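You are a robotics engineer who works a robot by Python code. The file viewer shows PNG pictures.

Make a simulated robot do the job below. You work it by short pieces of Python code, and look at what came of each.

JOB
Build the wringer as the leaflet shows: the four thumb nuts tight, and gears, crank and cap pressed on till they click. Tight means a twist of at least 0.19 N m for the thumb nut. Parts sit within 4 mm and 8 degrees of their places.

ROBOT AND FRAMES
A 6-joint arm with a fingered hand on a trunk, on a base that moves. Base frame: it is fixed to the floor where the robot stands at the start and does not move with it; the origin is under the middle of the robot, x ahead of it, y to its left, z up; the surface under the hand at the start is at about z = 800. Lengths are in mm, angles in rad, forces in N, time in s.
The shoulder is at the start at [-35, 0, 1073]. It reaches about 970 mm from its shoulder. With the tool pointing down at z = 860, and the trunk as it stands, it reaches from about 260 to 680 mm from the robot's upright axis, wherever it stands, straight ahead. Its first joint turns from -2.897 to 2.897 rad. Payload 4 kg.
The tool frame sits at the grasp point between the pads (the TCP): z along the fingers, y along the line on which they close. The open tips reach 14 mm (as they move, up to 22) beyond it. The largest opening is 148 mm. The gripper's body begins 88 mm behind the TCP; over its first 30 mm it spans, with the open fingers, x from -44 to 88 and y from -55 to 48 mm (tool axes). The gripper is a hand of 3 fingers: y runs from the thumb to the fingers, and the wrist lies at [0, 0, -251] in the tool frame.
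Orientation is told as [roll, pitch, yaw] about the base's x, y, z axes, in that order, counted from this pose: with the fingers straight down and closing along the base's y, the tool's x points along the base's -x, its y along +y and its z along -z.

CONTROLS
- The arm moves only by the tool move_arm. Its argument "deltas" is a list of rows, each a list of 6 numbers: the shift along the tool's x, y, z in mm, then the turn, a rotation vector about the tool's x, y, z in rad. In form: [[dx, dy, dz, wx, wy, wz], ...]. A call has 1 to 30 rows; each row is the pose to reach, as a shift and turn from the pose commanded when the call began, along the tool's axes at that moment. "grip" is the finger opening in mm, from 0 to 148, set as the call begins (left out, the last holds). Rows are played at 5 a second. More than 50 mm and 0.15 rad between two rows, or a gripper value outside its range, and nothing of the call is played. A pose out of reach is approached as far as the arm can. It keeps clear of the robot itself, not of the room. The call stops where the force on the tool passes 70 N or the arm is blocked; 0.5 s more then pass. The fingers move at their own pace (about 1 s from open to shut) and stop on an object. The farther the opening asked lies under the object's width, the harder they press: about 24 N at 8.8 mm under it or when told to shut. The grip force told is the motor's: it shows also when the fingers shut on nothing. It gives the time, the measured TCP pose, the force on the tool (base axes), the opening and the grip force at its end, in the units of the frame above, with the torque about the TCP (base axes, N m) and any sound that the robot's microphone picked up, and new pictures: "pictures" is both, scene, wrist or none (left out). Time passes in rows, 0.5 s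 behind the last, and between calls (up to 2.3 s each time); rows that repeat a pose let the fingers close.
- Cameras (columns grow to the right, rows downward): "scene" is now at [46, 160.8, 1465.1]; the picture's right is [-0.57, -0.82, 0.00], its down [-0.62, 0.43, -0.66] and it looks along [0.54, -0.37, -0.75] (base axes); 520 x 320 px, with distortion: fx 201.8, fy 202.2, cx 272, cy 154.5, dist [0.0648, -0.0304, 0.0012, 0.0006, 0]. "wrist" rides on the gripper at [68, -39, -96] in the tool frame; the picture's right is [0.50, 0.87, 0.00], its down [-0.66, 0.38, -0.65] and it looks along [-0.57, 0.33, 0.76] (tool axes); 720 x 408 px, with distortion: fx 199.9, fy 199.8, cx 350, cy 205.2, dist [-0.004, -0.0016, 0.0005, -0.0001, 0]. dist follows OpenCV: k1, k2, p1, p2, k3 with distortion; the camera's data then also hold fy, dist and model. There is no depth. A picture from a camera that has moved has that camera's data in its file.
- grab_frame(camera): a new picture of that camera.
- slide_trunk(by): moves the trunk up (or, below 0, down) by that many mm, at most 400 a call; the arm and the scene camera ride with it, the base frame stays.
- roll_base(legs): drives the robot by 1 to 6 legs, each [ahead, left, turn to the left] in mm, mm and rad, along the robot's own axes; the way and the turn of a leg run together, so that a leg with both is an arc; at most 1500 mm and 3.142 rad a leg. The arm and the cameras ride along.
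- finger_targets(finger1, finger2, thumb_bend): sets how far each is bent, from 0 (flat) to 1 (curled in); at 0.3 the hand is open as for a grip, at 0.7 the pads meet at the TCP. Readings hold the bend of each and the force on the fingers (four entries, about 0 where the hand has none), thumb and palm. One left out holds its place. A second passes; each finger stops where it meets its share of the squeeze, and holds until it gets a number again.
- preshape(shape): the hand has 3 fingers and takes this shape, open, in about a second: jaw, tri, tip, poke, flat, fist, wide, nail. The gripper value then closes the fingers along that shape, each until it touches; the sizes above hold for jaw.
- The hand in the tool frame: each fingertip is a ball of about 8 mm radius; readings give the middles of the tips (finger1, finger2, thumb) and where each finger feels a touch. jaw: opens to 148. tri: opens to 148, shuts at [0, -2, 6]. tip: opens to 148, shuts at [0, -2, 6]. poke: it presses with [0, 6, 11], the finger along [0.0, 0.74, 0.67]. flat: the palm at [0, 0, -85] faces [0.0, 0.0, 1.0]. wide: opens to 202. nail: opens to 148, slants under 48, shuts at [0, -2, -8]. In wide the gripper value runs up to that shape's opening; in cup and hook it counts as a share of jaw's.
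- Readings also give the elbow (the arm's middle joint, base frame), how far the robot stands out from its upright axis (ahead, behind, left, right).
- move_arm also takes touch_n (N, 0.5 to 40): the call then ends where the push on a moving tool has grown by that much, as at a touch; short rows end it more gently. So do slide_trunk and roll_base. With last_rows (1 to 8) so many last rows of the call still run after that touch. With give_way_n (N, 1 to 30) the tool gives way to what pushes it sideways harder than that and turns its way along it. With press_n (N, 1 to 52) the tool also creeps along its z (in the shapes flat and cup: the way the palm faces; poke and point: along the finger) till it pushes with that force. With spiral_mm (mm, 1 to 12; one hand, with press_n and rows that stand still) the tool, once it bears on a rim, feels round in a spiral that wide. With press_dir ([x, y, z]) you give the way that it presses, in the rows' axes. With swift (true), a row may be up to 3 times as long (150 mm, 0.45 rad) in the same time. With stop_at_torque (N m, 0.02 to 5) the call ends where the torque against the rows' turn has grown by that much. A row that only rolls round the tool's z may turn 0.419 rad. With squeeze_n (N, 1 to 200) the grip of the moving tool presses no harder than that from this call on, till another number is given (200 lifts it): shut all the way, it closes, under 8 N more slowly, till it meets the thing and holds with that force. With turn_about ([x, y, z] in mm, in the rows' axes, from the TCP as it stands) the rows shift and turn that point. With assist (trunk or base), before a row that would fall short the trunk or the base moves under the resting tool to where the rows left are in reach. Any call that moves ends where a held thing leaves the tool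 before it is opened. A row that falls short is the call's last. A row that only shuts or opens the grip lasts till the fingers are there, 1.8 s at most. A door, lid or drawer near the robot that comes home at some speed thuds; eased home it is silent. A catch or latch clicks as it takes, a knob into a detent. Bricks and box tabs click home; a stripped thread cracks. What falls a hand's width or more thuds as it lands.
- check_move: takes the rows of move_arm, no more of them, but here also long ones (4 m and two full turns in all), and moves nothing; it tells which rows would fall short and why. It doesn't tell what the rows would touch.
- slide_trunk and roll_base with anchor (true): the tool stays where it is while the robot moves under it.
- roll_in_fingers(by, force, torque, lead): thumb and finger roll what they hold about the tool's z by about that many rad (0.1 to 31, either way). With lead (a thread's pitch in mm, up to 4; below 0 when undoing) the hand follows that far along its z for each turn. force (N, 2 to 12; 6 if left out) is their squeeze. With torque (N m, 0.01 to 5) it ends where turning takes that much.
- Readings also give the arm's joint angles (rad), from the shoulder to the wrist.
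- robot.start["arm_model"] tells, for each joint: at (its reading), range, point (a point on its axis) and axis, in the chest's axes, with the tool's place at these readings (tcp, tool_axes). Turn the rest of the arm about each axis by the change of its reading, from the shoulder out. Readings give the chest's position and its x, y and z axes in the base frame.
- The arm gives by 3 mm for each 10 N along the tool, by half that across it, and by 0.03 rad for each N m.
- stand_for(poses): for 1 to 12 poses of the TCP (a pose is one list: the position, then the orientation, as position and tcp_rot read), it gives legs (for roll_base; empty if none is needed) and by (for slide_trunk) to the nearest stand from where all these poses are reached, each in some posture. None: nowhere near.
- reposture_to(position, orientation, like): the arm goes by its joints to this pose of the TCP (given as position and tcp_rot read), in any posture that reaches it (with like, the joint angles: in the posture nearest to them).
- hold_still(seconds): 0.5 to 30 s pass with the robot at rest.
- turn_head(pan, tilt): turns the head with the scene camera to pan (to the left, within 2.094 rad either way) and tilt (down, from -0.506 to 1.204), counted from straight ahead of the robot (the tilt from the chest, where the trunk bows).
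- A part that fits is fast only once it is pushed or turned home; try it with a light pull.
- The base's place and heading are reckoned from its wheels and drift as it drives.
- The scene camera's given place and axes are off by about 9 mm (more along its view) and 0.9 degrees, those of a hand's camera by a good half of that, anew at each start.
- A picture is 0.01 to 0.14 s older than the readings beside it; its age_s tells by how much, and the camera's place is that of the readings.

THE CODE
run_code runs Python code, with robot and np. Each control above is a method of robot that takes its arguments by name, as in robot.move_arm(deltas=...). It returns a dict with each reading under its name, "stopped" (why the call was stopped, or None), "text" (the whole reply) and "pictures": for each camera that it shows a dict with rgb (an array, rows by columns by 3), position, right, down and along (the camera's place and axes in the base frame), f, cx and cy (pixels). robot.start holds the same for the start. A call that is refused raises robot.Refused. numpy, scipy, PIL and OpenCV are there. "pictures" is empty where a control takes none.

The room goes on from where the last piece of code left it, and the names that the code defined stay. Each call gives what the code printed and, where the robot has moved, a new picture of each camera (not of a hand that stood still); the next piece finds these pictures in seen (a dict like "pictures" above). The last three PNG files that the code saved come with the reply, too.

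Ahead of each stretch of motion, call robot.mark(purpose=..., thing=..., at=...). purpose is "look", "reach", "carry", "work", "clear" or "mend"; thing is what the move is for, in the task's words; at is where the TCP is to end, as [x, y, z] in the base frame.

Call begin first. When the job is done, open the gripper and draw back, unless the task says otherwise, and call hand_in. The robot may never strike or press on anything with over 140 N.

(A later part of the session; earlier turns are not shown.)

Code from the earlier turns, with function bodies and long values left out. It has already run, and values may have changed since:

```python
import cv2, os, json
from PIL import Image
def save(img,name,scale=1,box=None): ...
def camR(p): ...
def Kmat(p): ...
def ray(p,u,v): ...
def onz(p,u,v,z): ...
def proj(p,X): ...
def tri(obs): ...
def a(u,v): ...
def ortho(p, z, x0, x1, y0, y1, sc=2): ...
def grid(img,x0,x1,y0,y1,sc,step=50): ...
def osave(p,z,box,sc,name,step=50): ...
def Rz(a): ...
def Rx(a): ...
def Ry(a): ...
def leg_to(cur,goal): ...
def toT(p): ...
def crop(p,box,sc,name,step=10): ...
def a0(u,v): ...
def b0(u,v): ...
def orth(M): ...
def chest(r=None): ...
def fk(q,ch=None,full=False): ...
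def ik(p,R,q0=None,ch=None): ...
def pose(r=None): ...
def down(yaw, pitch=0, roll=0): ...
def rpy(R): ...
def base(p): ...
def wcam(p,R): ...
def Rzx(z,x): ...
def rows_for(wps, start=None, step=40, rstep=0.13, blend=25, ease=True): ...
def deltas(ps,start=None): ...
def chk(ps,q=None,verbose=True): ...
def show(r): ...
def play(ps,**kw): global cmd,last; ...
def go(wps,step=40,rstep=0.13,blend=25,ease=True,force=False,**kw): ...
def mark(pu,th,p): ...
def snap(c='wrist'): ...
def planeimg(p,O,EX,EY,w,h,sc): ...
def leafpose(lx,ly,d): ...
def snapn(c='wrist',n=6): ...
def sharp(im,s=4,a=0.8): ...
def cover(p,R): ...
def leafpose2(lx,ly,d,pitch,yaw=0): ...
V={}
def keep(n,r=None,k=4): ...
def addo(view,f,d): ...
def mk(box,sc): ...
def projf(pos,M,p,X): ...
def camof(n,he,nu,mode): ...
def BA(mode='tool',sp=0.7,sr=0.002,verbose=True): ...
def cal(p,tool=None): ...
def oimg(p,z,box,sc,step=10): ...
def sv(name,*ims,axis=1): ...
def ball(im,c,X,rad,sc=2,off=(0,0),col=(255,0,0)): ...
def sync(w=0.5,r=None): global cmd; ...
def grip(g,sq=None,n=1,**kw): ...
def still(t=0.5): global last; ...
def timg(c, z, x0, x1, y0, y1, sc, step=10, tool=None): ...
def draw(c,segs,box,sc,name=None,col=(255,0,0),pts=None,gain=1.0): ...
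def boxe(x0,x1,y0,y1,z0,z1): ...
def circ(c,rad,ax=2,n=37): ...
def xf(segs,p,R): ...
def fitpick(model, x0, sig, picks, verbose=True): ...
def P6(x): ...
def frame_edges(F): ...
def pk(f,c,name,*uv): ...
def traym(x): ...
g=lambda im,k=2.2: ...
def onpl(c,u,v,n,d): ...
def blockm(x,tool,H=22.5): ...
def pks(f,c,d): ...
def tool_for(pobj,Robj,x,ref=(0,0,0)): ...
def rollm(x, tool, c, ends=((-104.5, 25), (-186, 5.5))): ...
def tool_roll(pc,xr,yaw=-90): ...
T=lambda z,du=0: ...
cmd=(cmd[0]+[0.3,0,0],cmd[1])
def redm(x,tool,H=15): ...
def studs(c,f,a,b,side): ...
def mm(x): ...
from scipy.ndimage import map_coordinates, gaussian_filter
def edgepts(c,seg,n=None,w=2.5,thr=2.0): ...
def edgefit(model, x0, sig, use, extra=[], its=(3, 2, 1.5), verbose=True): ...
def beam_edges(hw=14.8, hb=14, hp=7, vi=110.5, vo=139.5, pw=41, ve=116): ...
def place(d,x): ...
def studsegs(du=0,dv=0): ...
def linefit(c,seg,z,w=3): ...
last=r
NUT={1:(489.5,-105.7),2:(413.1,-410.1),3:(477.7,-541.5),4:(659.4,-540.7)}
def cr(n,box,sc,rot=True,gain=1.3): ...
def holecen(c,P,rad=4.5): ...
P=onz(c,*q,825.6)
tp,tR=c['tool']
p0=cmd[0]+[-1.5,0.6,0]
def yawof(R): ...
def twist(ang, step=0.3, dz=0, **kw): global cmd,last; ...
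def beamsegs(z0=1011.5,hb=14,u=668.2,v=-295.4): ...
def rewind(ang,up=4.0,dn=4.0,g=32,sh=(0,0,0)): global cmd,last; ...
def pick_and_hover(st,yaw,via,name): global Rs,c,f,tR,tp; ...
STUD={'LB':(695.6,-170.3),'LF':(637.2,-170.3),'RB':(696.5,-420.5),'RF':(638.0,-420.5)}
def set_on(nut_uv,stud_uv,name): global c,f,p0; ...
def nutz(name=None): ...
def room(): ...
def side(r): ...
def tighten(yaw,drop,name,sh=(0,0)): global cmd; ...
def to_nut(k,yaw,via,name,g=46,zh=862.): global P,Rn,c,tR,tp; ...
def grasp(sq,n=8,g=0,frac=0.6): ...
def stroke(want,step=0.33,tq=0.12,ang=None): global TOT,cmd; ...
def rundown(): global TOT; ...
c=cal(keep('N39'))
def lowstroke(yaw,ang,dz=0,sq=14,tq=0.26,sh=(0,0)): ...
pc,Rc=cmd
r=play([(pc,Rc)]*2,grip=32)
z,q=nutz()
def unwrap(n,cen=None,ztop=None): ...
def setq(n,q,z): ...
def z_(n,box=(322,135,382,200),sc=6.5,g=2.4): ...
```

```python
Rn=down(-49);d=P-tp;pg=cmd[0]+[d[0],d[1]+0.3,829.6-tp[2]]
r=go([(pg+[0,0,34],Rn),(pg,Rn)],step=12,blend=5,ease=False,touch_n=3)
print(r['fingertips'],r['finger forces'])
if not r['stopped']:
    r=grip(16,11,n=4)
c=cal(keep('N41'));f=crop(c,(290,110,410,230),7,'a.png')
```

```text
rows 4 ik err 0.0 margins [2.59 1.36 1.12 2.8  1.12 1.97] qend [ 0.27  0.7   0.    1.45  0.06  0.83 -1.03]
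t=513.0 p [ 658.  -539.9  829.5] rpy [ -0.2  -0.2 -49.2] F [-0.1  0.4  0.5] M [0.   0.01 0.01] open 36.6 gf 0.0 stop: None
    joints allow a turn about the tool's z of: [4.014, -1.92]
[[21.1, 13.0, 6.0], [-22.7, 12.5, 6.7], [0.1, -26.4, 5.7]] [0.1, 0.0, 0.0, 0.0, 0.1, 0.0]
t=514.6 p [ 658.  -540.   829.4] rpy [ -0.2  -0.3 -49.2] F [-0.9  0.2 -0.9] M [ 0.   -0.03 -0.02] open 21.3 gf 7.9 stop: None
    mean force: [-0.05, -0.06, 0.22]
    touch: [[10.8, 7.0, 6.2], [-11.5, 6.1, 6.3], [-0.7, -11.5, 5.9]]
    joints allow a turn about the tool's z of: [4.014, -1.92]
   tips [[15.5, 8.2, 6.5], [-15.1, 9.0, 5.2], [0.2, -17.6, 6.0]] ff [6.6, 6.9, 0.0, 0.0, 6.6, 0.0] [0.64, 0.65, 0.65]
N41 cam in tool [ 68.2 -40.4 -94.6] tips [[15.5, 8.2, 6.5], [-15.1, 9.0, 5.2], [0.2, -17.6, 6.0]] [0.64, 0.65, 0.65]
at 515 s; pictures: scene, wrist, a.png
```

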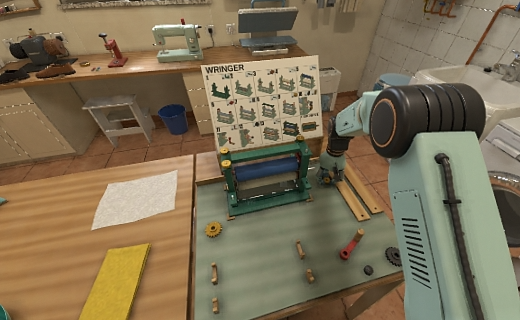

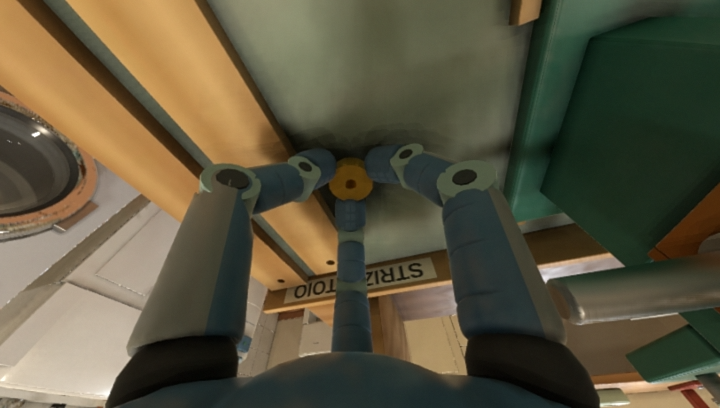

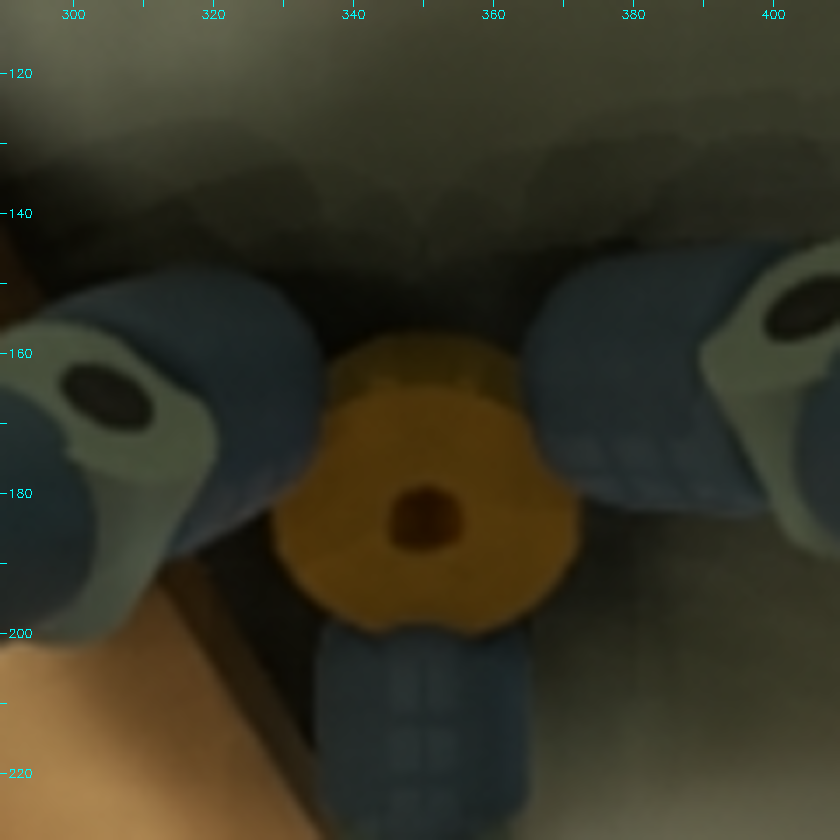

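```python
STUD['RF']=(637.2,-420.0);Rs=down(71);ph=np.r_[STUD['RF'],1084.]
mark('carry','thumb nut',np.r_[STUD['RF'],1042.])
r=go([(cmd[0]+[-3,0,14],Rn),(cmd[0]+[-8,-3,60],Rn),(np.array([640,-525,1075.]),down(35)),(ph+[0,-12,12],down(68)),(ph,Rs)],step=45,rstep=.145,blend=30)
c=cal(keep('N42'));tp,tR=c['tool'];f=crop(c,(310,120,390,210),11,'a.png')
```

```text
rows 17 ik err 0.0 margins [2.58 1.4  1.1  2.8  0.67 0.11] qend [ 0.07  0.31  0.    1.35  0.01  1.31 -2.89]
t=518.5 p [ 637.6 -418.5 1084.3] rpy [-0.1 -0.1 70.7] F [-0.8  0.4 -0.6] M [-0.02 -0.02  0.02] open 21.5 gf 7.5 stop: None
    touch: [[11.2, 6.9, 5.7], [-10.6, 8.2, 5.2], [0.8, -11.5, 4.4]]
    joints allow a turn about the tool's z of: [5.76, 0.0]
N42 cam in tool [ 69.6 -38.1 -94.9] tips [[16.0, 10.3, 5.6], [-14.8, 10.2, 5.8], [0.1, -17.3, 5.1]] [0.64, 0.64, 0.64]
at 518 s; pictures: scene, wrist, a.png
```

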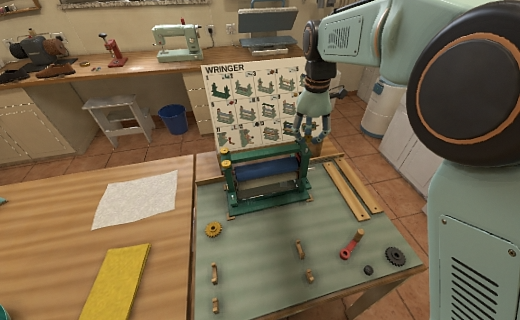

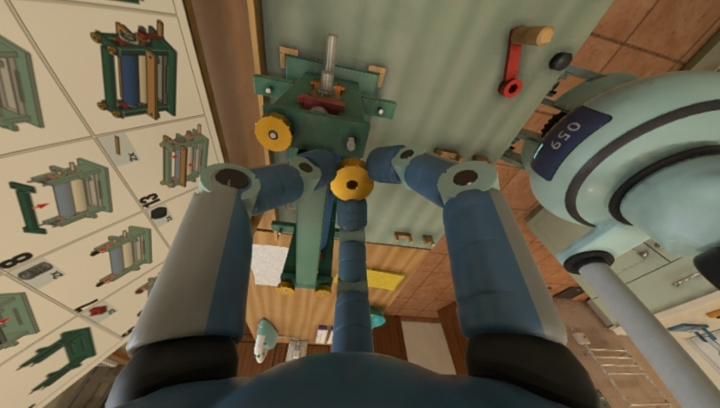

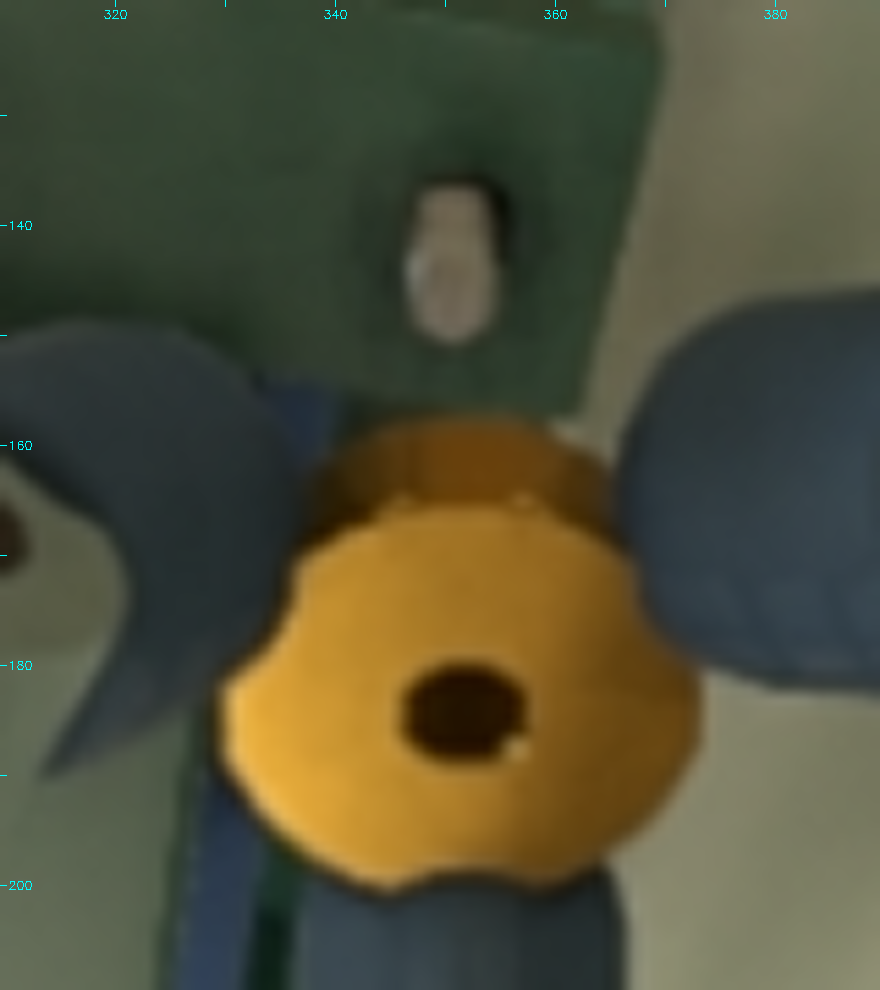

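```python
def set_on(nut_uv,stud_uv,name,zn=3.3):
    global c,f,p0
    Nn=onz(c,*f(*nut_uv)[1:],tp[2]-zn);St=onz(c,*f(*stud_uv)[1:],1036)
    d=St-Nn;print('nut in tool',(tR.T@(Nn-tp)).round(2),'stud',St.round(2),'d',d.round(2))
    p0=cmd[0]+[d[0],d[1],0];dz=cmd[0][2]-tp[2]
    r=go([(np.r_[p0[:2],1057+dz],Rs)],step=14)
    r=go([(np.r_[p0[:2],1036+dz],Rs)],step=2.5,ease=False,touch_n=2.8)
    print(r['fingertips'],r['finger forces'])
    c=cal(keep(name));f=crop(c,(310,120,390,210),11,'a.png');return r
r=set_on((465,712),(453,311),'N43',zn=2.2)
```

```text
nut in tool [0.24 1.52 2.2 ] stud [ 636.61 -419.42 1036.  ] d [  0.52  -1.19 -46.1 ]
rows 2 ik err 0.0 margins [2.79 1.73 1.16 2.85 0.73 0.11] qend [ 0.07  0.33  0.    1.41  0.01  1.24 -2.89]
t=519.3 p [ 636.8 -419.8 1056.9] rpy [-0.2 -0.1 70.7] F [ 1.   0.2 -0.5] M [-0.01  0.01  0.  ] open 22.1 gf 7.6 stop: None
    touch: [[11.2, 7.1, 5.5], [-10.4, 6.8, 5.6], [0.6, -10.4, 4.9]]
    joints allow a turn about the tool's z of: [5.76, 0.0]
rows 9 ik err 0.0 margins [2.79 1.72 1.12 2.85 0.77 0.11] qend [ 0.07  0.34  0.    1.45  0.01  1.19 -2.89]
t=521.5 p [ 637.9 -420.9 1041. ] rpy [-0.3 -0.1 70.7] F [1.4 0.3 1.4] M [ 0.    0.   -0.01] open 21.7 gf 9.4 stop: stopped in row 9: the force on the tool changed by as much as was asked; the commanded pose now lies on the row's line, as far along as the tool got
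    touch: [[11.4, 8.6, 5.5], [-11.0, 7.9, 4.7], [0.3, -11.3, 5.2]]
    joints allow a turn about the tool's z of: [5.76, 0.0]
    stopped in row 9: the force on the tool changed by as much as was asked; the commanded pose now lies on the row's line, as far along as the tool got
[[15.8, 10.9, 5.5], [-15.2, 10.6, 4.7], [0.4, -16.3, 5.0]] [7.7, 9.1, 0.0, 0.0, 8.1, 0.1]
N43 cam in tool [ 68.5 -37.9 -95.7] tips [[15.8, 10.9, 5.5], [-15.2, 10.6, 4.7], [0.4, -16.3, 5.0]] [0.64, 0.65, 0.65]
at 522 s; pictures: scene, wrist, a.png
```

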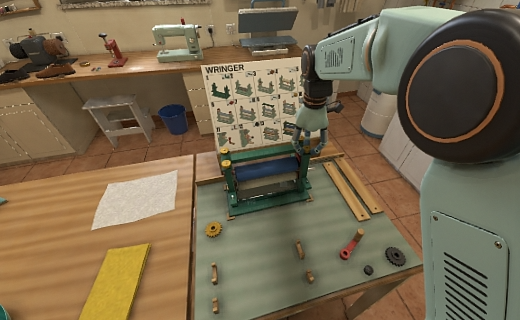

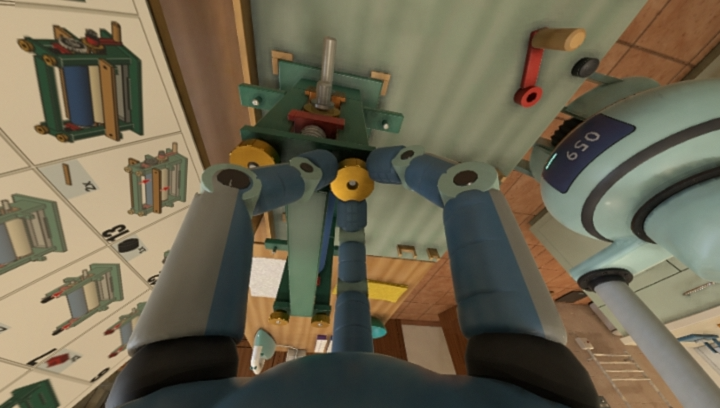

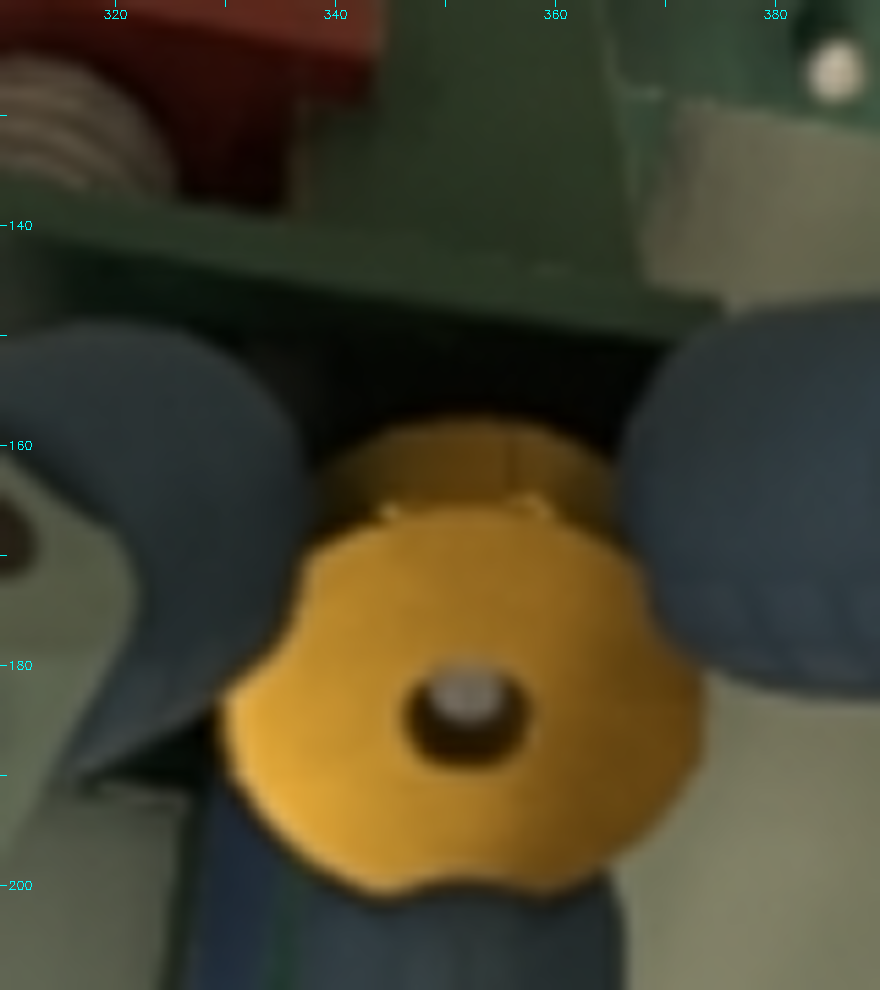

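```python
def stroke(want,step=0.33,tq=0.12,ang=None,g=19):
    global cmd,TOT
    z,q=nutz();dz=float(np.clip(want-z,-1.5,1.8))
    if abs(dz)<0.4: dz=0
    r=play([(cmd[0]+[0,0,dz],cmd[1])]*3,grip=g,squeeze_n=10);q0=r['joint angles'][6]
    r=twist(ang or room(),step,stop_at_torque=tq);TOT+=r['joint angles'][6]-q0;nutz('Nx');print('   total %.2f'%TOT);return r
mark('work','thumb nut',cmd[0]-[0,0,5]);q0=last['joint angles'][6]
r=twist(4.6,0.33,press_n=2,stop_at_torque=0.13);TOT=r['joint angles'][6]-q0;nutz('Nx')
r=rewind(last['joint angles'][6]+2.9,5,3.6,sh=side(r))
r=stroke(3.8)
f=crop(V['Nx'],(310,120,390,210),9,'a.png')
```

```text
t=524.8 p [ 636.7 -420.1 1039.2] rpy [  0.   -0.3 167. ] F [-6.   2.5  2.2] M [0.03 0.03 0.04] open 19.2 gf 9.1 stop: None
    touch: [[10.3, 7.1, 3.8], [-10.7, 6.1, 3.5], [-0.3, -12.9, 4.3]]
    joints allow a turn about the tool's z of: [1.222, -4.712]
   yaw 167.0 tips [[12.2, 8.8, 4.8], [-12.8, 5.9, 4.0], [-0.1, -14.9, 4.6]] ff [4.8, 8.3, 0.1, 0.1, 7.9, 0.0] q7 1.721
   hole px [348.9  182.52] -> nut top at tool z 3.1
t=529.6 p [ 637.2 -419.1 1040.7] rpy [-0.2  0.  72.3] F [ 0.6 -0.6  0.9] M [-0.03 -0.02 -0.01] open 32.1 gf 0.1 stop: None
    joints allow a turn about the tool's z of: [5.76, 0.0]
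   yaw 72.3 tips [[20.9, 12.3, 5.9], [-19.6, 12.4, 6.4], [0.0, -22.6, 4.9]] q7 -2.908
   hole px [349.53 183.39] -> nut top at tool z 2.3
t=530.6 p [ 637.  -419.1 1041.1] rpy [-0.2 -0.1 72. ] F [-0.5  0.8  0.5] M [-0.03 -0.01  0.01] open 24.5 gf 9.9 stop: None
    mean force: [-0.23, 0.05, 0.1]
    touch: [[11.0, 6.8, 4.9], [-10.7, 6.1, 4.6], [0.6, -13.3, 5.3]]
    joints allow a turn about the tool's z of: [5.76, 0.0]
t=534.7 p [ 636.  -420.8 1042.4] rpy [-0.6  0.1 97.7] F [-1.5  0.2 -0.7] M [-0.01  0.01  0.01] open 23.0 gf 7.2 stop: None
    touch: [[10.3, 5.8, 5.0], [-11.2, 7.3, 4.7], [0.3, -12.5, 4.6]]
    joints allow a turn about the tool's z of: [0.0, -5.934]
   yaw 97.7 tips [[13.7, 7.1, 4.2], [-12.6, 8.2, 4.1], [-0.4, -15.1, 4.5]] ff [6.1, 5.4, 0.1, 0.0, 4.9, 0.1] q7 2.932
   hole px [349.07 180.66] -> nut top at tool z 4.9
   total 10.44
at 535 s; pictures: scene, wrist, a.png
```

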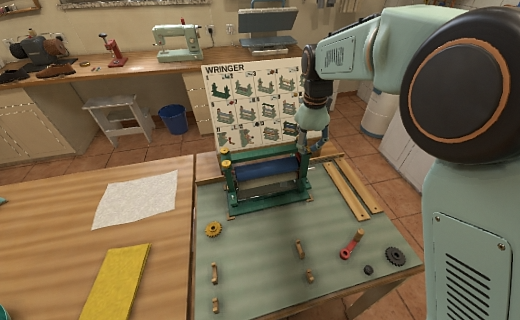

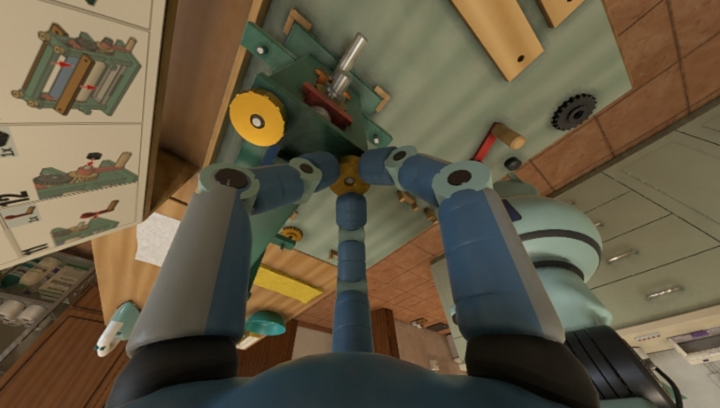

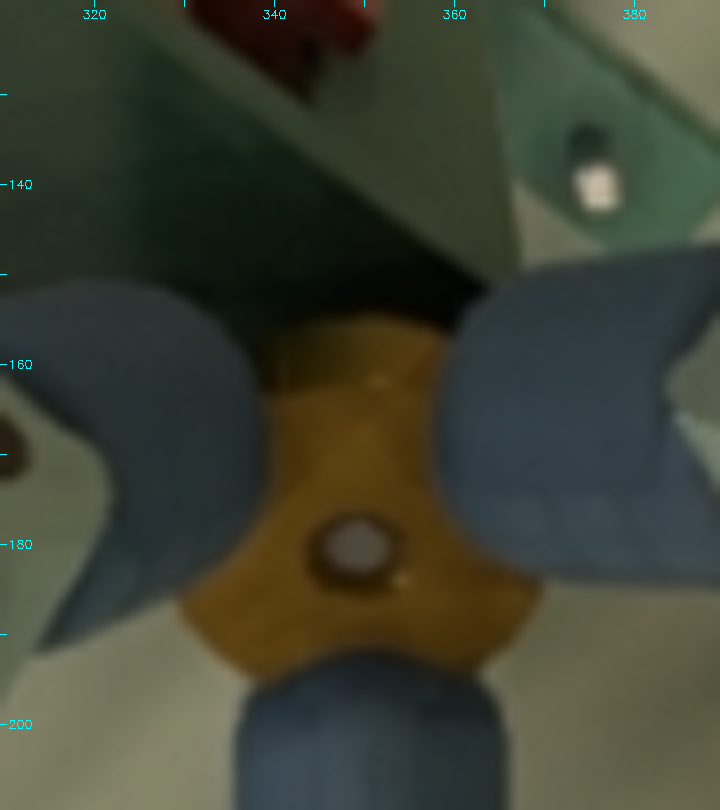

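```python
for want in (4.4,5.1):
    r=rewind(last['joint angles'][6]+2.9,4,4,sh=side(r));r=stroke(want,g=20)
    if r['stopped']: break
f=crop(V['Nx'],(310,120,390,210),9,'a.png')
```

```text
t=539.4 p [ 636.1 -420.  1042. ] rpy [-0.1 -0.2 71.7] F [ 0.4 -0.2  0.2] M [ 0.02  0.   -0.02] open 32.4 gf 0.1 stop: None
    joints allow a turn about the tool's z of: [5.76, 0.0]
   yaw 71.7 tips [[20.7, 11.3, 6.4], [-19.7, 12.6, 5.2], [0.2, -23.6, 5.9]] q7 -2.902
   hole px [348.2  180.49] -> nut top at tool z 5.0
t=540.5 p [ 636.  -419.7 1041.2] rpy [ 0.1 -0.2 71.6] F [ 0.5 -0.1  0.1] M [-0.03 -0.03  0.  ] open 24.7 gf 9.6 stop: None
    mean force: [-0.09, -0.09, 0.01]
    touch: [[10.0, 6.2, 5.6], [-10.8, 5.9, 4.8], [-0.3, -13.1, 4.9]]
    joints allow a turn about the tool's z of: [5.76, 0.0]
t=544.6 p [ 635.7 -420.7 1044.4] rpy [-0.6  0.1 97.4] F [-0.6  0.2  5.2] M [ 0.   -0.05  0.03] open 21.6 gf 6.1 stop: None
    touch: [[10.3, 7.6, 10.1], [-11.4, 3.7, 11.8], [1.2, -13.2, 9.8]]
    joints allow a turn about the tool's z of: [0.0, -5.934]
   yaw 97.4 tips [[13.8, 7.5, 3.5], [-12.6, 7.2, 4.1], [0.6, -12.5, 2.9]] ff [3.6, 3.1, 0.1, 0.0, 10.3, 0.0] q7 2.93
   hole px [338.48 175.4 ] -> nut top at tool z 9.9
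   total 16.27
t=549.4 p [ 636.3 -420.1 1042.3] rpy [-0.1  0.1 71.8] F [ 0.  -0.5 -0.1] M [0.02 0.03 0.  ] open 31.3 gf 0.1 stop: None
    joints allow a turn about the tool's z of: [5.76, 0.0]
   yaw 71.8 tips [[20.8, 12.0, 6.2], [-20.1, 11.2, 5.6], [0.1, -24.1, 6.0]] q7 -2.901
   hole px [348.81 181.34] -> nut top at tool z 4.2
t=550.5 p [ 636.6 -420.2 1042.5] rpy [-0.1  0.1 71.7] F [ 0.  -1.4  1.1] M [ 0.02 -0.02  0.01] open 23.5 gf 9.9 stop: None
    mean force: [0.39, -0.01, 0.08]
    touch: [[10.0, 6.0, 4.9], [-10.4, 7.4, 5.0], [-0.4, -13.4, 6.5]]
    joints allow a turn about the tool's z of: [5.76, 0.0]
t=554.6 p [ 635.7 -419.6 1046.5] rpy [-0.3  0.1 97.7] F [-0.   1.3  6.8] M [ 0.04 -0.   -0.01] open 22.8 gf 7.8 stop: None
    touch: [[9.7, 8.2, 10.5], [-10.8, 6.1, 10.5], [-0.1, -14.4, 11.8]]
    joints allow a turn about the tool's z of: [0.0, -5.934]
   yaw 97.7 tips [[13.1, 6.3, 4.0], [-14.1, 8.1, 3.5], [0.5, -13.2, 3.4]] ff [4.0, 4.2, 0.0, 0.0, 3.8, 0.0] q7 2.929
   hole px [338.88 175.06] -> nut top at tool z 10.2
   total 22.10
at 555 s; pictures: scene, wrist, a.png
```

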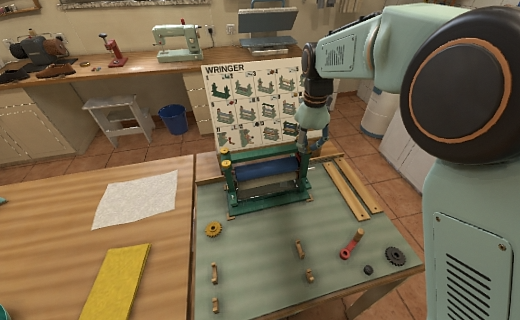

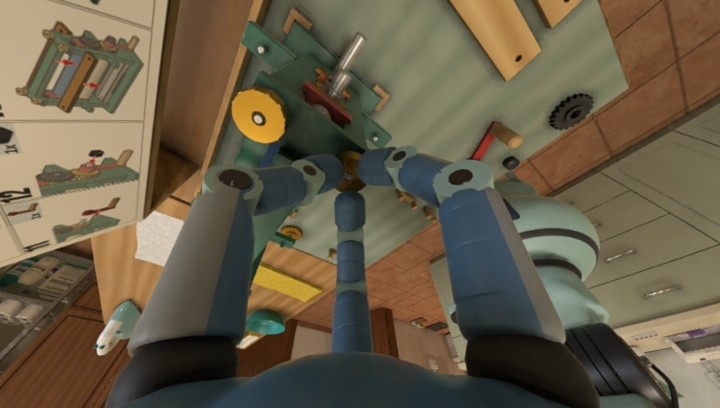

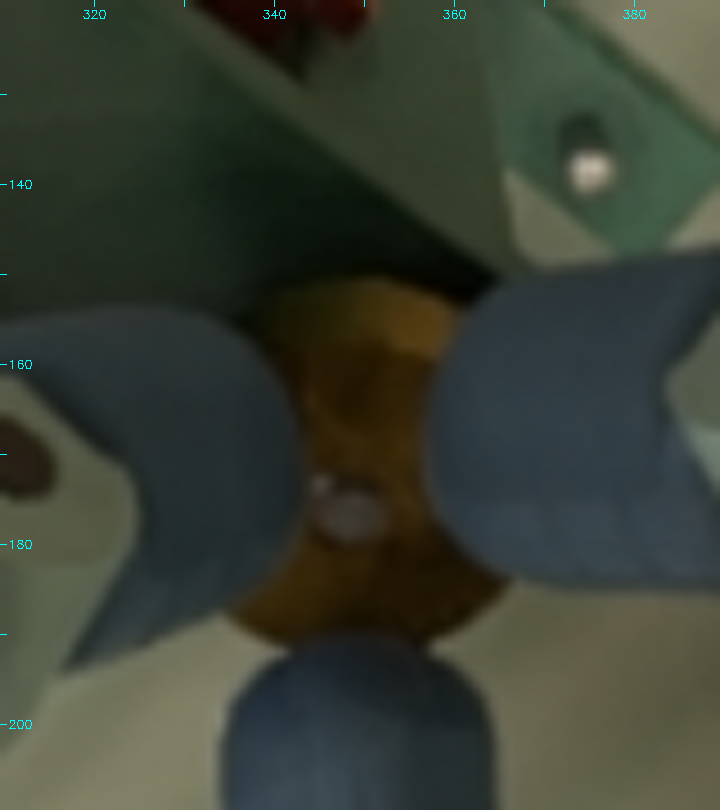

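```python
r=rewind(last['joint angles'][6]+2.9,3,3.5,sh=side(r));r=stroke(4.9,step=0.25,tq=0.11,ang=4.5,g=0)
r=still(0.5)
f=crop(V['Nx'],(310,120,390,210),9,'a.png')
```

```text
t=559.3 p [ 636.1 -419.  1041.6] rpy [-0.1 -0.1 72.2] F [ 0.6  0.  -0.9] M [ 0.03  0.01 -0.01] open 30.2 gf 0.0 stop: None
    joints allow a turn about the tool's z of: [5.76, 0.0]
   yaw 72.2 tips [[21.4, 12.7, 5.1], [-21.4, 11.9, 6.2], [-0.2, -23.4, 5.8]] q7 -2.908
   hole px [348.69 179.28] -> nut top at tool z 6.2
t=560.4 p [ 636.4 -419.1 1039.6] rpy [-0.  -0.1 72. ] F [-0.1 -1.  -0.2] M [-0.06  0.02  0.  ] open 20.9 gf 9.8 stop: None
    mean force: [0.37, -0.05, 0.52]
    touch: [[11.2, 5.9, 6.0], [-11.1, 6.4, 6.7], [0.1, -13.0, 6.2]]
    joints allow a turn about the tool's z of: [5.76, 0.0]
t=564.4 p [ 635.7 -419.1 1042.3] rpy [ -0.1   0.3 173.9] F [-0.1 -1.4  4.1] M [0.03 0.   0.12] open 19.7 gf 10.5 stop: None
    touch: [[11.2, 7.3, 14.1], [-12.7, 5.4, 12.8], [0.4, -13.7, 10.9]]
    joints allow a turn about the tool's z of: [1.396, -4.538]
   yaw 173.9 tips [[13.2, 5.9, 4.9], [-12.2, 8.3, 5.0], [0.7, -12.7, 3.0]] ff [8.8, 5.4, 0.1, 0.0, 12.6, 0.0] q7 1.599
   hole px [339.13 175.58] -> nut top at tool z 9.7
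   total 26.60
t=564.9 p [ 635.7 -419.1 1042.3] rpy [ -0.1   0.3 174. ] F [ 0.1 -0.2  4.1] M [ 0.02 -0.06  0.07] open 19.7 gf 10.0 stop: None
    mean force: [-0.25, -1.14, 4.32]
    touch: [[11.1, 8.0, 13.8], [-11.4, 4.7, 13.2], [0.9, -12.7, 10.1]]
   tips [[13.2, 5.9, 4.9], [-12.2, 8.3, 5.0], [0.7, -12.7, 3.0]] ff [8.6, 5.6, 0.1, 0.0, 12.5, 0.0] [0.67, 0.67, 0.65]
at 565 s; pictures: scene, wrist, a.png
```

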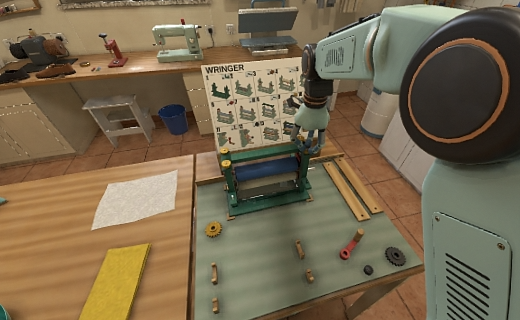

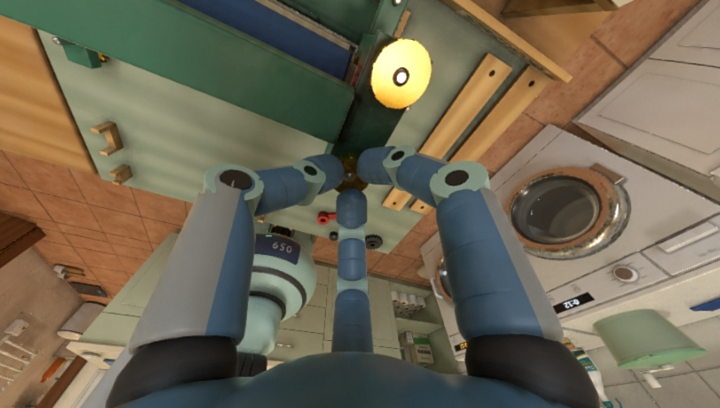

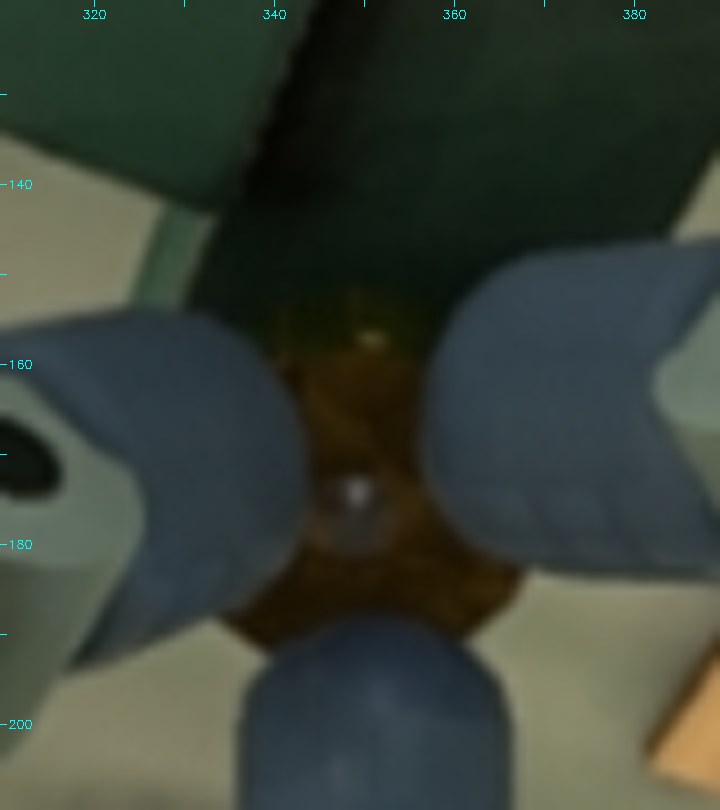

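```python
def lowgrip(yaw,zwant=2.5,dz0=0):
    pc,Rc=cmd;Rt=down(yaw)
    ps=[(pc,Rc),(pc,Rc)]+rows_for([(pc+[0,0,dz0],Rt)],(pc,Rc),40,.145,ease=False)
    r=play(ps,grip=32);z,q=nutz('Ny');c=cal(V['Ny'],pose(r));tp,tR=pose(r)
    side_=camR(c)[:,0]*(q[0]-349.2)*0.58;side_[2]=0
    r=play([(cmd[0]+side_+[0,0,zwant-z],Rt)]);nutz('Ny');return r
r=lowgrip(-130,2.5,-2)
r=grip(0,16,n=3)
r=twist(1.15,0.06,stop_at_torque=0.27);m=[r['moment'][2]];r=still(0.5);m.append(r['moment'][2]);print('torque',m);nutz('Nz')
sv('a.png',z_('Ny',sc=10),z_('Nz',sc=10))
```

```text
t=568.1 p [ 635.7 -421.3 1038.9] rpy [   0.5   -0.1 -129.8] F [ 0.4 -0.7  0.3] M [-0.02 -0.01 -0.01] open 31.9 gf 0.1 stop: None
    joints allow a turn about the tool's z of: [2.269, -3.491]
   hole px [349.28 179.99] -> nut top at tool z 5.5
t=568.6 p [ 635.7 -421.1 1035.9] rpy [   0.3   -0.1 -130. ] F [ 0.6  0.6 -0.1] M [ 0.04 -0.   -0.03] open 31.9 gf 0.0 stop: None
    joints allow a turn about the tool's z of: [2.269, -3.491]
   hole px [349.64 182.91] -> nut top at tool z 2.7
t=570.4 p [ 635.6 -421.3 1035.6] rpy [   0.3   -0.1 -130. ] F [-0.7 -1.9 -0.7] M [-0.01  0.    0.06] open 22.1 gf 11.1 stop: None
    mean force: [-0.27, -0.7, 0.35]
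    touch: [[12.2, 5.9, 4.7], [-11.6, 5.7, 6.5], [1.2, -13.9, 6.3]]
    joints allow a turn about the tool's z of: [2.269, -3.491]
   tips [[16.1, 10.0, 5.1], [-14.9, 9.5, 6.9], [0.5, -19.2, 5.5]] ff [10.3, 10.0, 0.0, 0.0, 11.0, 0.0] [0.65, 0.65, 0.64]
t=576.9 p [ 631.1 -421.7 1037. ] rpy [  0.1   0.4 164.6] F [-13.3  -3.9   1.6] M [-0.04  0.07  0.13] open 21.6 gf 16.0 stop: None
    touch: [[10.4, 7.8, 4.1], [-5.4, 3.3, 3.0], [0.6, -16.0, 5.3]]
    joints allow a turn about the tool's z of: [1.222, -4.712]
   yaw 164.6 tips [[13.1, 11.9, 4.4], [-8.9, 4.4, 3.5], [0.2, -18.2, 5.5]] ff [19.7, 6.3, 0.1, 0.0, 22.0, 0.1] q7 1.761
t=577.4 p [ 631.1 -421.7 1037. ] rpy [  0.    0.4 164.6] F [-14.1  -3.4   1.6] M [-0.04  0.02  0.1 ] open 21.7 gf 15.9 stop: None
    mean force: [-11.97, -7.31, 1.7]
    touch: [[9.9, 8.1, 3.6], [-4.3, 3.4, 3.1], [0.6, -15.9, 4.6]]
   tips [[13.1, 11.9, 4.4], [-8.9, 4.4, 3.5], [0.2, -18.2, 5.5]] ff [20.1, 6.0, 0.1, 0.0, 21.9, 0.0] [0.66, 0.7, 0.64]
torque [0.13, 0.1]
   hole px [348.34 174.94] -> nut top at tool z 10.3
at 577 s; pictures: scene, wrist, a.png
```

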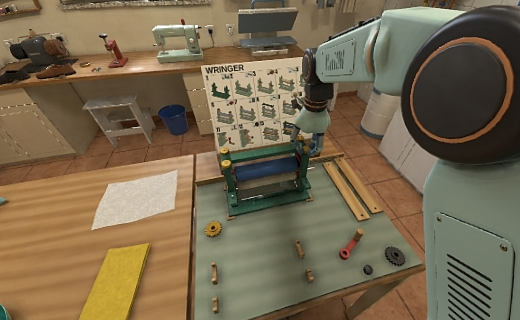

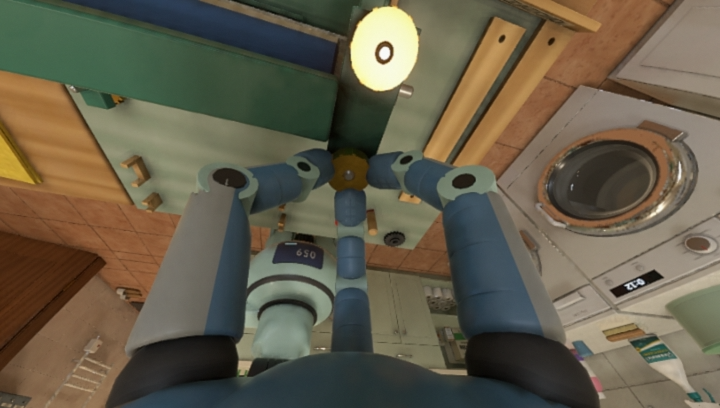

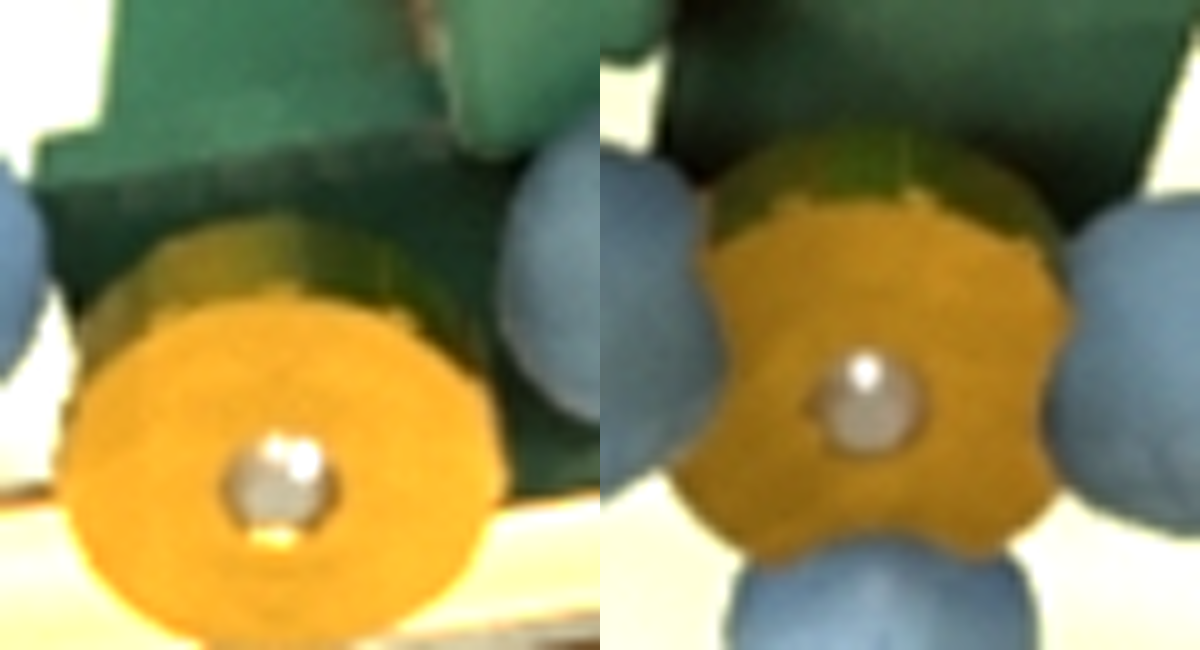

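```python
def nutview(name):
    z,q=nutz(name);V[name]['tool']=pose();V[name]['q']=q;V[name]['z']=z;return z,q
V['K2']=V['Ny'];V['K2']['tool']=(np.array([635.7,-421.1,1035.9]),down(-130));setq('K2',(349.64,182.91),2.7)
mark('work','thumb nut',cmd[0])
pc,Rc=cmd;Rt=down(-165)
r=play([(pc,Rc),(pc,Rc)]+rows_for([(pc,Rt)],(pc,Rc),40,.145,ease=False),grip=32);nutview('K3')
r=grip(0,20,n=4)
r=twist(0.45,0.05,stop_at_torque=0.25);m=[r['moment'][2]];r=still(0.5);m.append(r['moment'][2]);print('torque',m);nutview('K4')
sv('a.png',*[unwrap(n) for n in('K2','K3','K4')],axis=0)
sv('b.png',z_('K3',sc=10),z_('K4',sc=10))
```

```text
t=580.9 p [ 635.7 -419.5 1036.4] rpy [   0.1    0.3 -164.8] F [-0.  -0.1 -0.7] M [-0.01  0.    0.  ] open 32.8 gf 0.0 stop: None
    joints allow a turn about the tool's z of: [1.745, -4.189]
   hole px [349.93 182.6 ] -> nut top at tool z 3.0
t=582.4 p [ 635.7 -419.3 1035.9] rpy [   0.1    0.3 -164.8] F [-0.1  0.7 -0.2] M [-0.   -0.01  0.02] open 21.1 gf 14.0 stop: None
    mean force: [-0.06, 0.17, 0.03]
    touch: [[11.5, 6.9, 5.9], [-9.6, 6.7, 4.5], [0.7, -13.1, 5.5]]
    joints allow a turn about the tool's z of: [1.745, -4.189]
   tips [[16.4, 9.3, 6.3], [-15.6, 9.2, 4.9], [0.0, -18.4, 6.2]] ff [12.5, 11.8, 0.0, 0.1, 12.5, 0.0] [0.65, 0.65, 0.64]
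t=585.9 p [ 633.1 -415.4 1036.5] rpy [  0.    0.1 169.7] F [-9.1  7.5  2.4] M [0.06 0.05 0.08] open 13.5 gf 20.1 stop: None
    touch: [[-4.7, 11.9, 2.4], [-4.2, -8.4, 2.5], [-0.4, -10.0, 4.7]]
    joints allow a turn about the tool's z of: [1.222, -4.538]
   yaw 169.7 tips [[-10.3, 13.1, -4.6], [-8.4, -8.7, -2.3], [-0.1, -14.8, 5.0]] ff [12.9, 13.6, 0.0, 0.0, 19.0, 0.1] q7 1.679
t=586.4 p [ 633.2 -415.5 1036.7] rpy [ -0.1   0.1 169.7] F [-8.6  8.3  1.6] M [0.07 0.05 0.14] open 13.9 gf 19.6 stop: None
    mean force: [-10.13, 5.1, 2.62]
    touch: [[-5.2, 11.5, 3.1], [-5.5, -8.6, 2.2], [0.0, -10.9, 4.0]]
   tips [[-9.7, 12.1, -3.5], [-8.4, -8.7, -2.3], [-0.1, -14.8, 5.0]] ff [12.7, 15.1, 0.0, 0.1, 19.7, 0.0] [0.76, 0.74, 0.65]
torque [0.08, 0.14]
   hole px [341.03 187.46] -> nut top at tool z -1.6
at 586 s; pictures: scene, wrist, a.png, b.png
```

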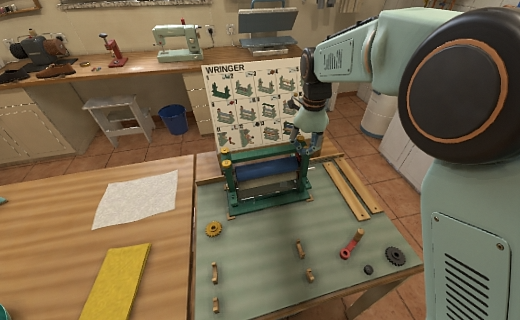

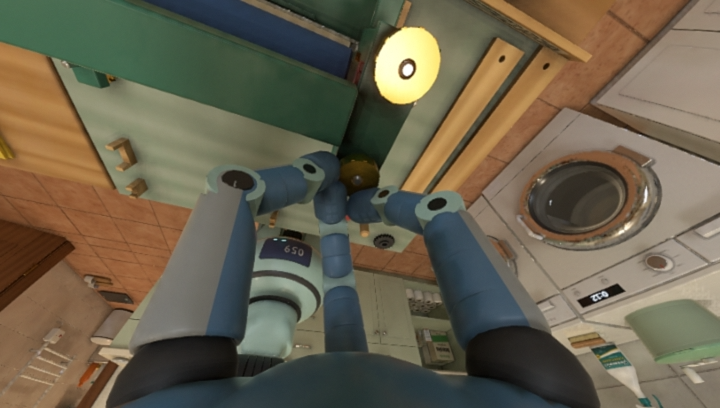

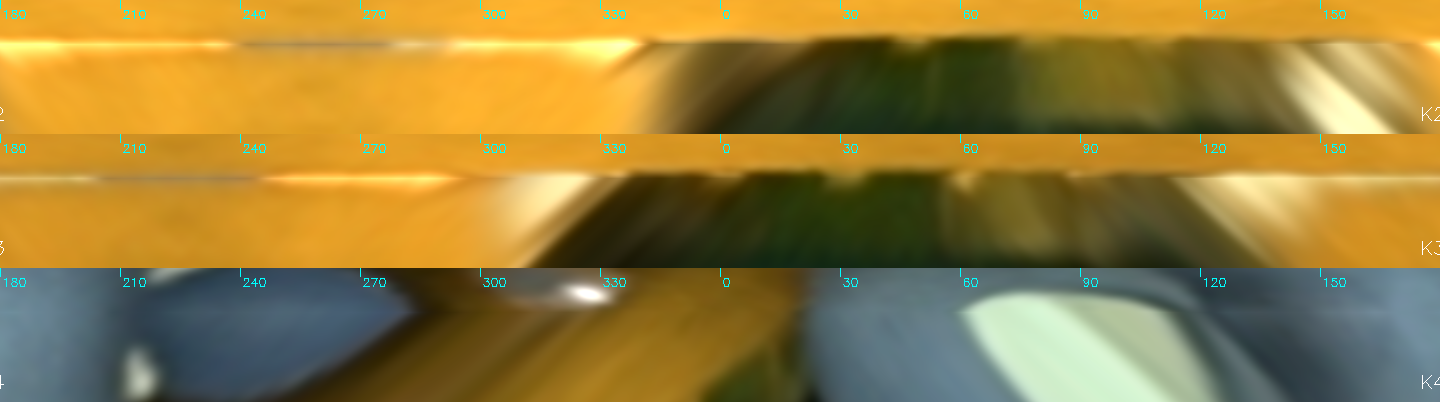

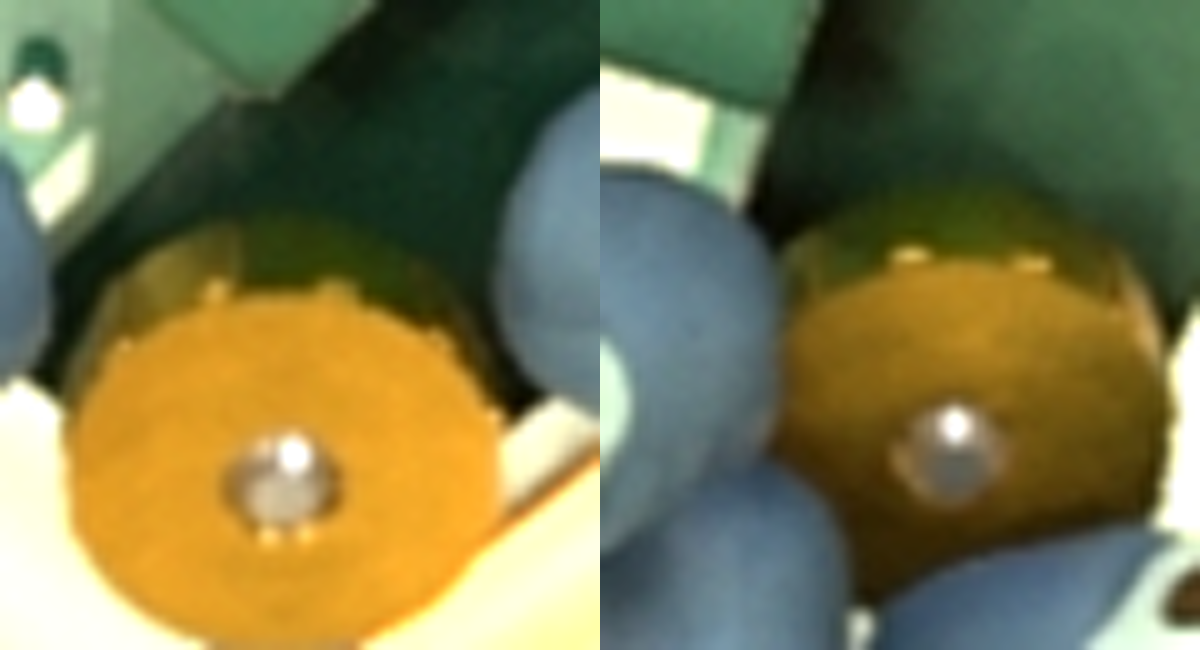

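```python
setq('K4',(356.75,180.4),3.3)
mark('mend','thumb nut',cmd[0])
pc,Rc=cmd;Rt=down(-133)
r=play([(pc,Rc),(pc,Rc),(pc,Rc)]+rows_for([(pc+[0,0,-0.7],Rt)],(pc,Rc),40,.145,ease=False),grip=32);nutview('K5')
def fang(r):
    t=np.array(r['fingertips']);return np.degrees(np.arctan2(t[:2,1],t[:2,0]))%360-[30,150],np.hypot(t[:,0],t[:,1])
mark('work','thumb nut',cmd[0])
r=grip(18,13,n=3);names=['K5']
for i in range(5):
    r=twist(0.2,0.1);a_,rr=fang(r);n='K6_%d'%i;nutview(n);names.append(n);print('   >>> torque',r['moment'][2],'finger lead',a_.round(0),'r',rr.round(1))
    if r['moment'][2]>=0.27 or abs(a_).max()>16 or np.hypot(*r['contact_force'][:2])>7: break
sv('a.png',*[unwrap(n) for n in['K3','K4']+names],axis=0)
```

```text
t=589.9 p [ 636.8 -419.9 1035.3] rpy [   0.5    0.3 -132.6] F [ 0.1 -0.1  0.3] M [0.   0.01 0.05] open 31.9 gf 0.1 stop: None
    touch: [[19.2, 10.1, 15.1], -, -]
    joints allow a turn about the tool's z of: [2.269, -3.665]
   hole px [351.5  183.58] -> nut top at tool z 2.1
t=591.6 p [ 636.8 -419.7 1035.6] rpy [   0.4    0.2 -132.8] F [0.7 0.8 0. ] M [-0.01  0.02  0.03] open 18.4 gf 3.4 stop: None
    mean force: [-0.27, 0.37, 0.65]
    touch: [[12.1, 7.3, 5.1], [-10.0, 6.0, 4.8], [0.2, -11.3, 5.4]]
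    joints allow a turn about the tool's z of: [2.269, -3.665]
   tips [[14.2, 8.1, 4.7], [-13.6, 6.7, 4.6], [0.4, -15.5, 5.1]] ff [3.5, 2.7, 0.0, 0.1, 3.4, 0.1] [0.66, 0.67, 0.66]
t=593.3 p [ 636.9 -418.6 1036.2] rpy [   0.5    0.5 -144. ] F [ 0.3 -0.5  1. ] M [ 0.07 -0.01 -0.03] open 19.3 gf 1.8 stop: None
    touch: [[12.9, 7.4, 5.7], [-9.1, 6.0, 5.4], [0.4, -11.8, 5.2]]
    joints allow a turn about the tool's z of: [2.094, -3.84]
   yaw -144.0 tips [[17.1, 8.9, 5.6], [-13.8, 7.9, 5.1], [-0.1, -16.1, 5.1]] ff [0.9, 0.4, 0.1, 0.0, 0.4, 0.1] q7 0.866
   hole px [352.61 181.64] -> nut top at tool z 3.9
   >>> torque -0.03 finger lead [-3.  0.] r [19.3 15.9 16.1]
t=594.3 p [ 636.6 -418.7 1036.1] rpy [   0.3    0.5 -155.7] F [-2.  -2.9  8.3] M [ 0.16 -0.08  0.05] open 18.5 gf 1.8 stop: None
    joints allow a turn about the tool's z of: [1.92, -4.014]
   yaw -155.7 tips [[16.3, 10.3, 6.0], [-12.4, 7.2, 4.9], [0.4, -15.5, 5.5]] ff [0.0, 0.0, 0.1, 0.0, 0.1, 0.0] q7 1.072
   hole px [351.68 177.95] -> nut top at tool z 7.5
   >>> torque 0.05 finger lead [ 2. -0.] r [19.3 14.3 15.5]
t=595.5 p [ 635.1 -420.6 1037.4] rpy [  -0.2    0.6 -167.1] F [-4.  -2.6  3.9] M [0.13 0.   0.05] open 18.6 gf 0.6 stop: None
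    joints allow a turn about the tool's z of: [1.745, -4.189]
   yaw -167.1 tips [[17.4, 9.8, 6.8], [-12.5, 8.1, 5.3], [0.6, -16.5, 6.1]] ff [0.1, 0.1, 0.0, 0.0, 0.0, 0.1] q7 1.264
   hole px [349.73 176.83] -> nut top at tool z 8.5
   >>> torque 0.05 finger lead [-1. -3.] r [20.  14.9 16.5]
t=596.7 p [ 636.1 -418.8 1036.6] rpy [   0.3    0.6 -178.6] F [-0.3  1.9  0.6] M [0.   0.01 0.02] open 16.4 gf 0.4 stop: None
    touch: [[12.5, 7.0, 6.0], -, [0.1, -13.7, 7.8]]
    joints allow a turn about the tool's z of: [1.396, -4.363]
   yaw -178.6 tips [[14.4, 10.6, 6.1], [-12.5, 8.1, 5.3], [-0.4, -18.1, 6.6]] ff [0.7, 0.0, 0.0, 0.0, 2.3, 0.0] q7 1.473
   hole px [349.56 178.15] -> nut top at tool z 7.3
   >>> torque 0.02 finger lead [ 6. -3.] r [17.9 14.9 18.1]
t=597.6 p [ 636.3 -420.  1035.7] rpy [  0.    0.7 170. ] F [-4.6  0.7  6.1] M [ 0.07 -0.14 -0.01] open 18.1 gf 2.9 stop: None
    touch: [[13.0, 7.1, 9.2], -, [1.3, -15.0, 5.5]]
    joints allow a turn about the tool's z of: [1.222, -4.538]
   yaw 170.0 tips [[15.4, 8.7, 5.7], [-12.5, 8.1, 5.3], [0.9, -17.9, 6.2]] ff [1.0, 0.1, 0.1, 0.1, 3.0, 0.1] q7 1.669
   hole px [348.52 177.49] -> nut top at tool z 7.9
   >>> torque -0.01 finger lead [-1. -3.] r [17.7 14.9 17.9]
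at 598 s; pictures: scene, wrist, a.png
```

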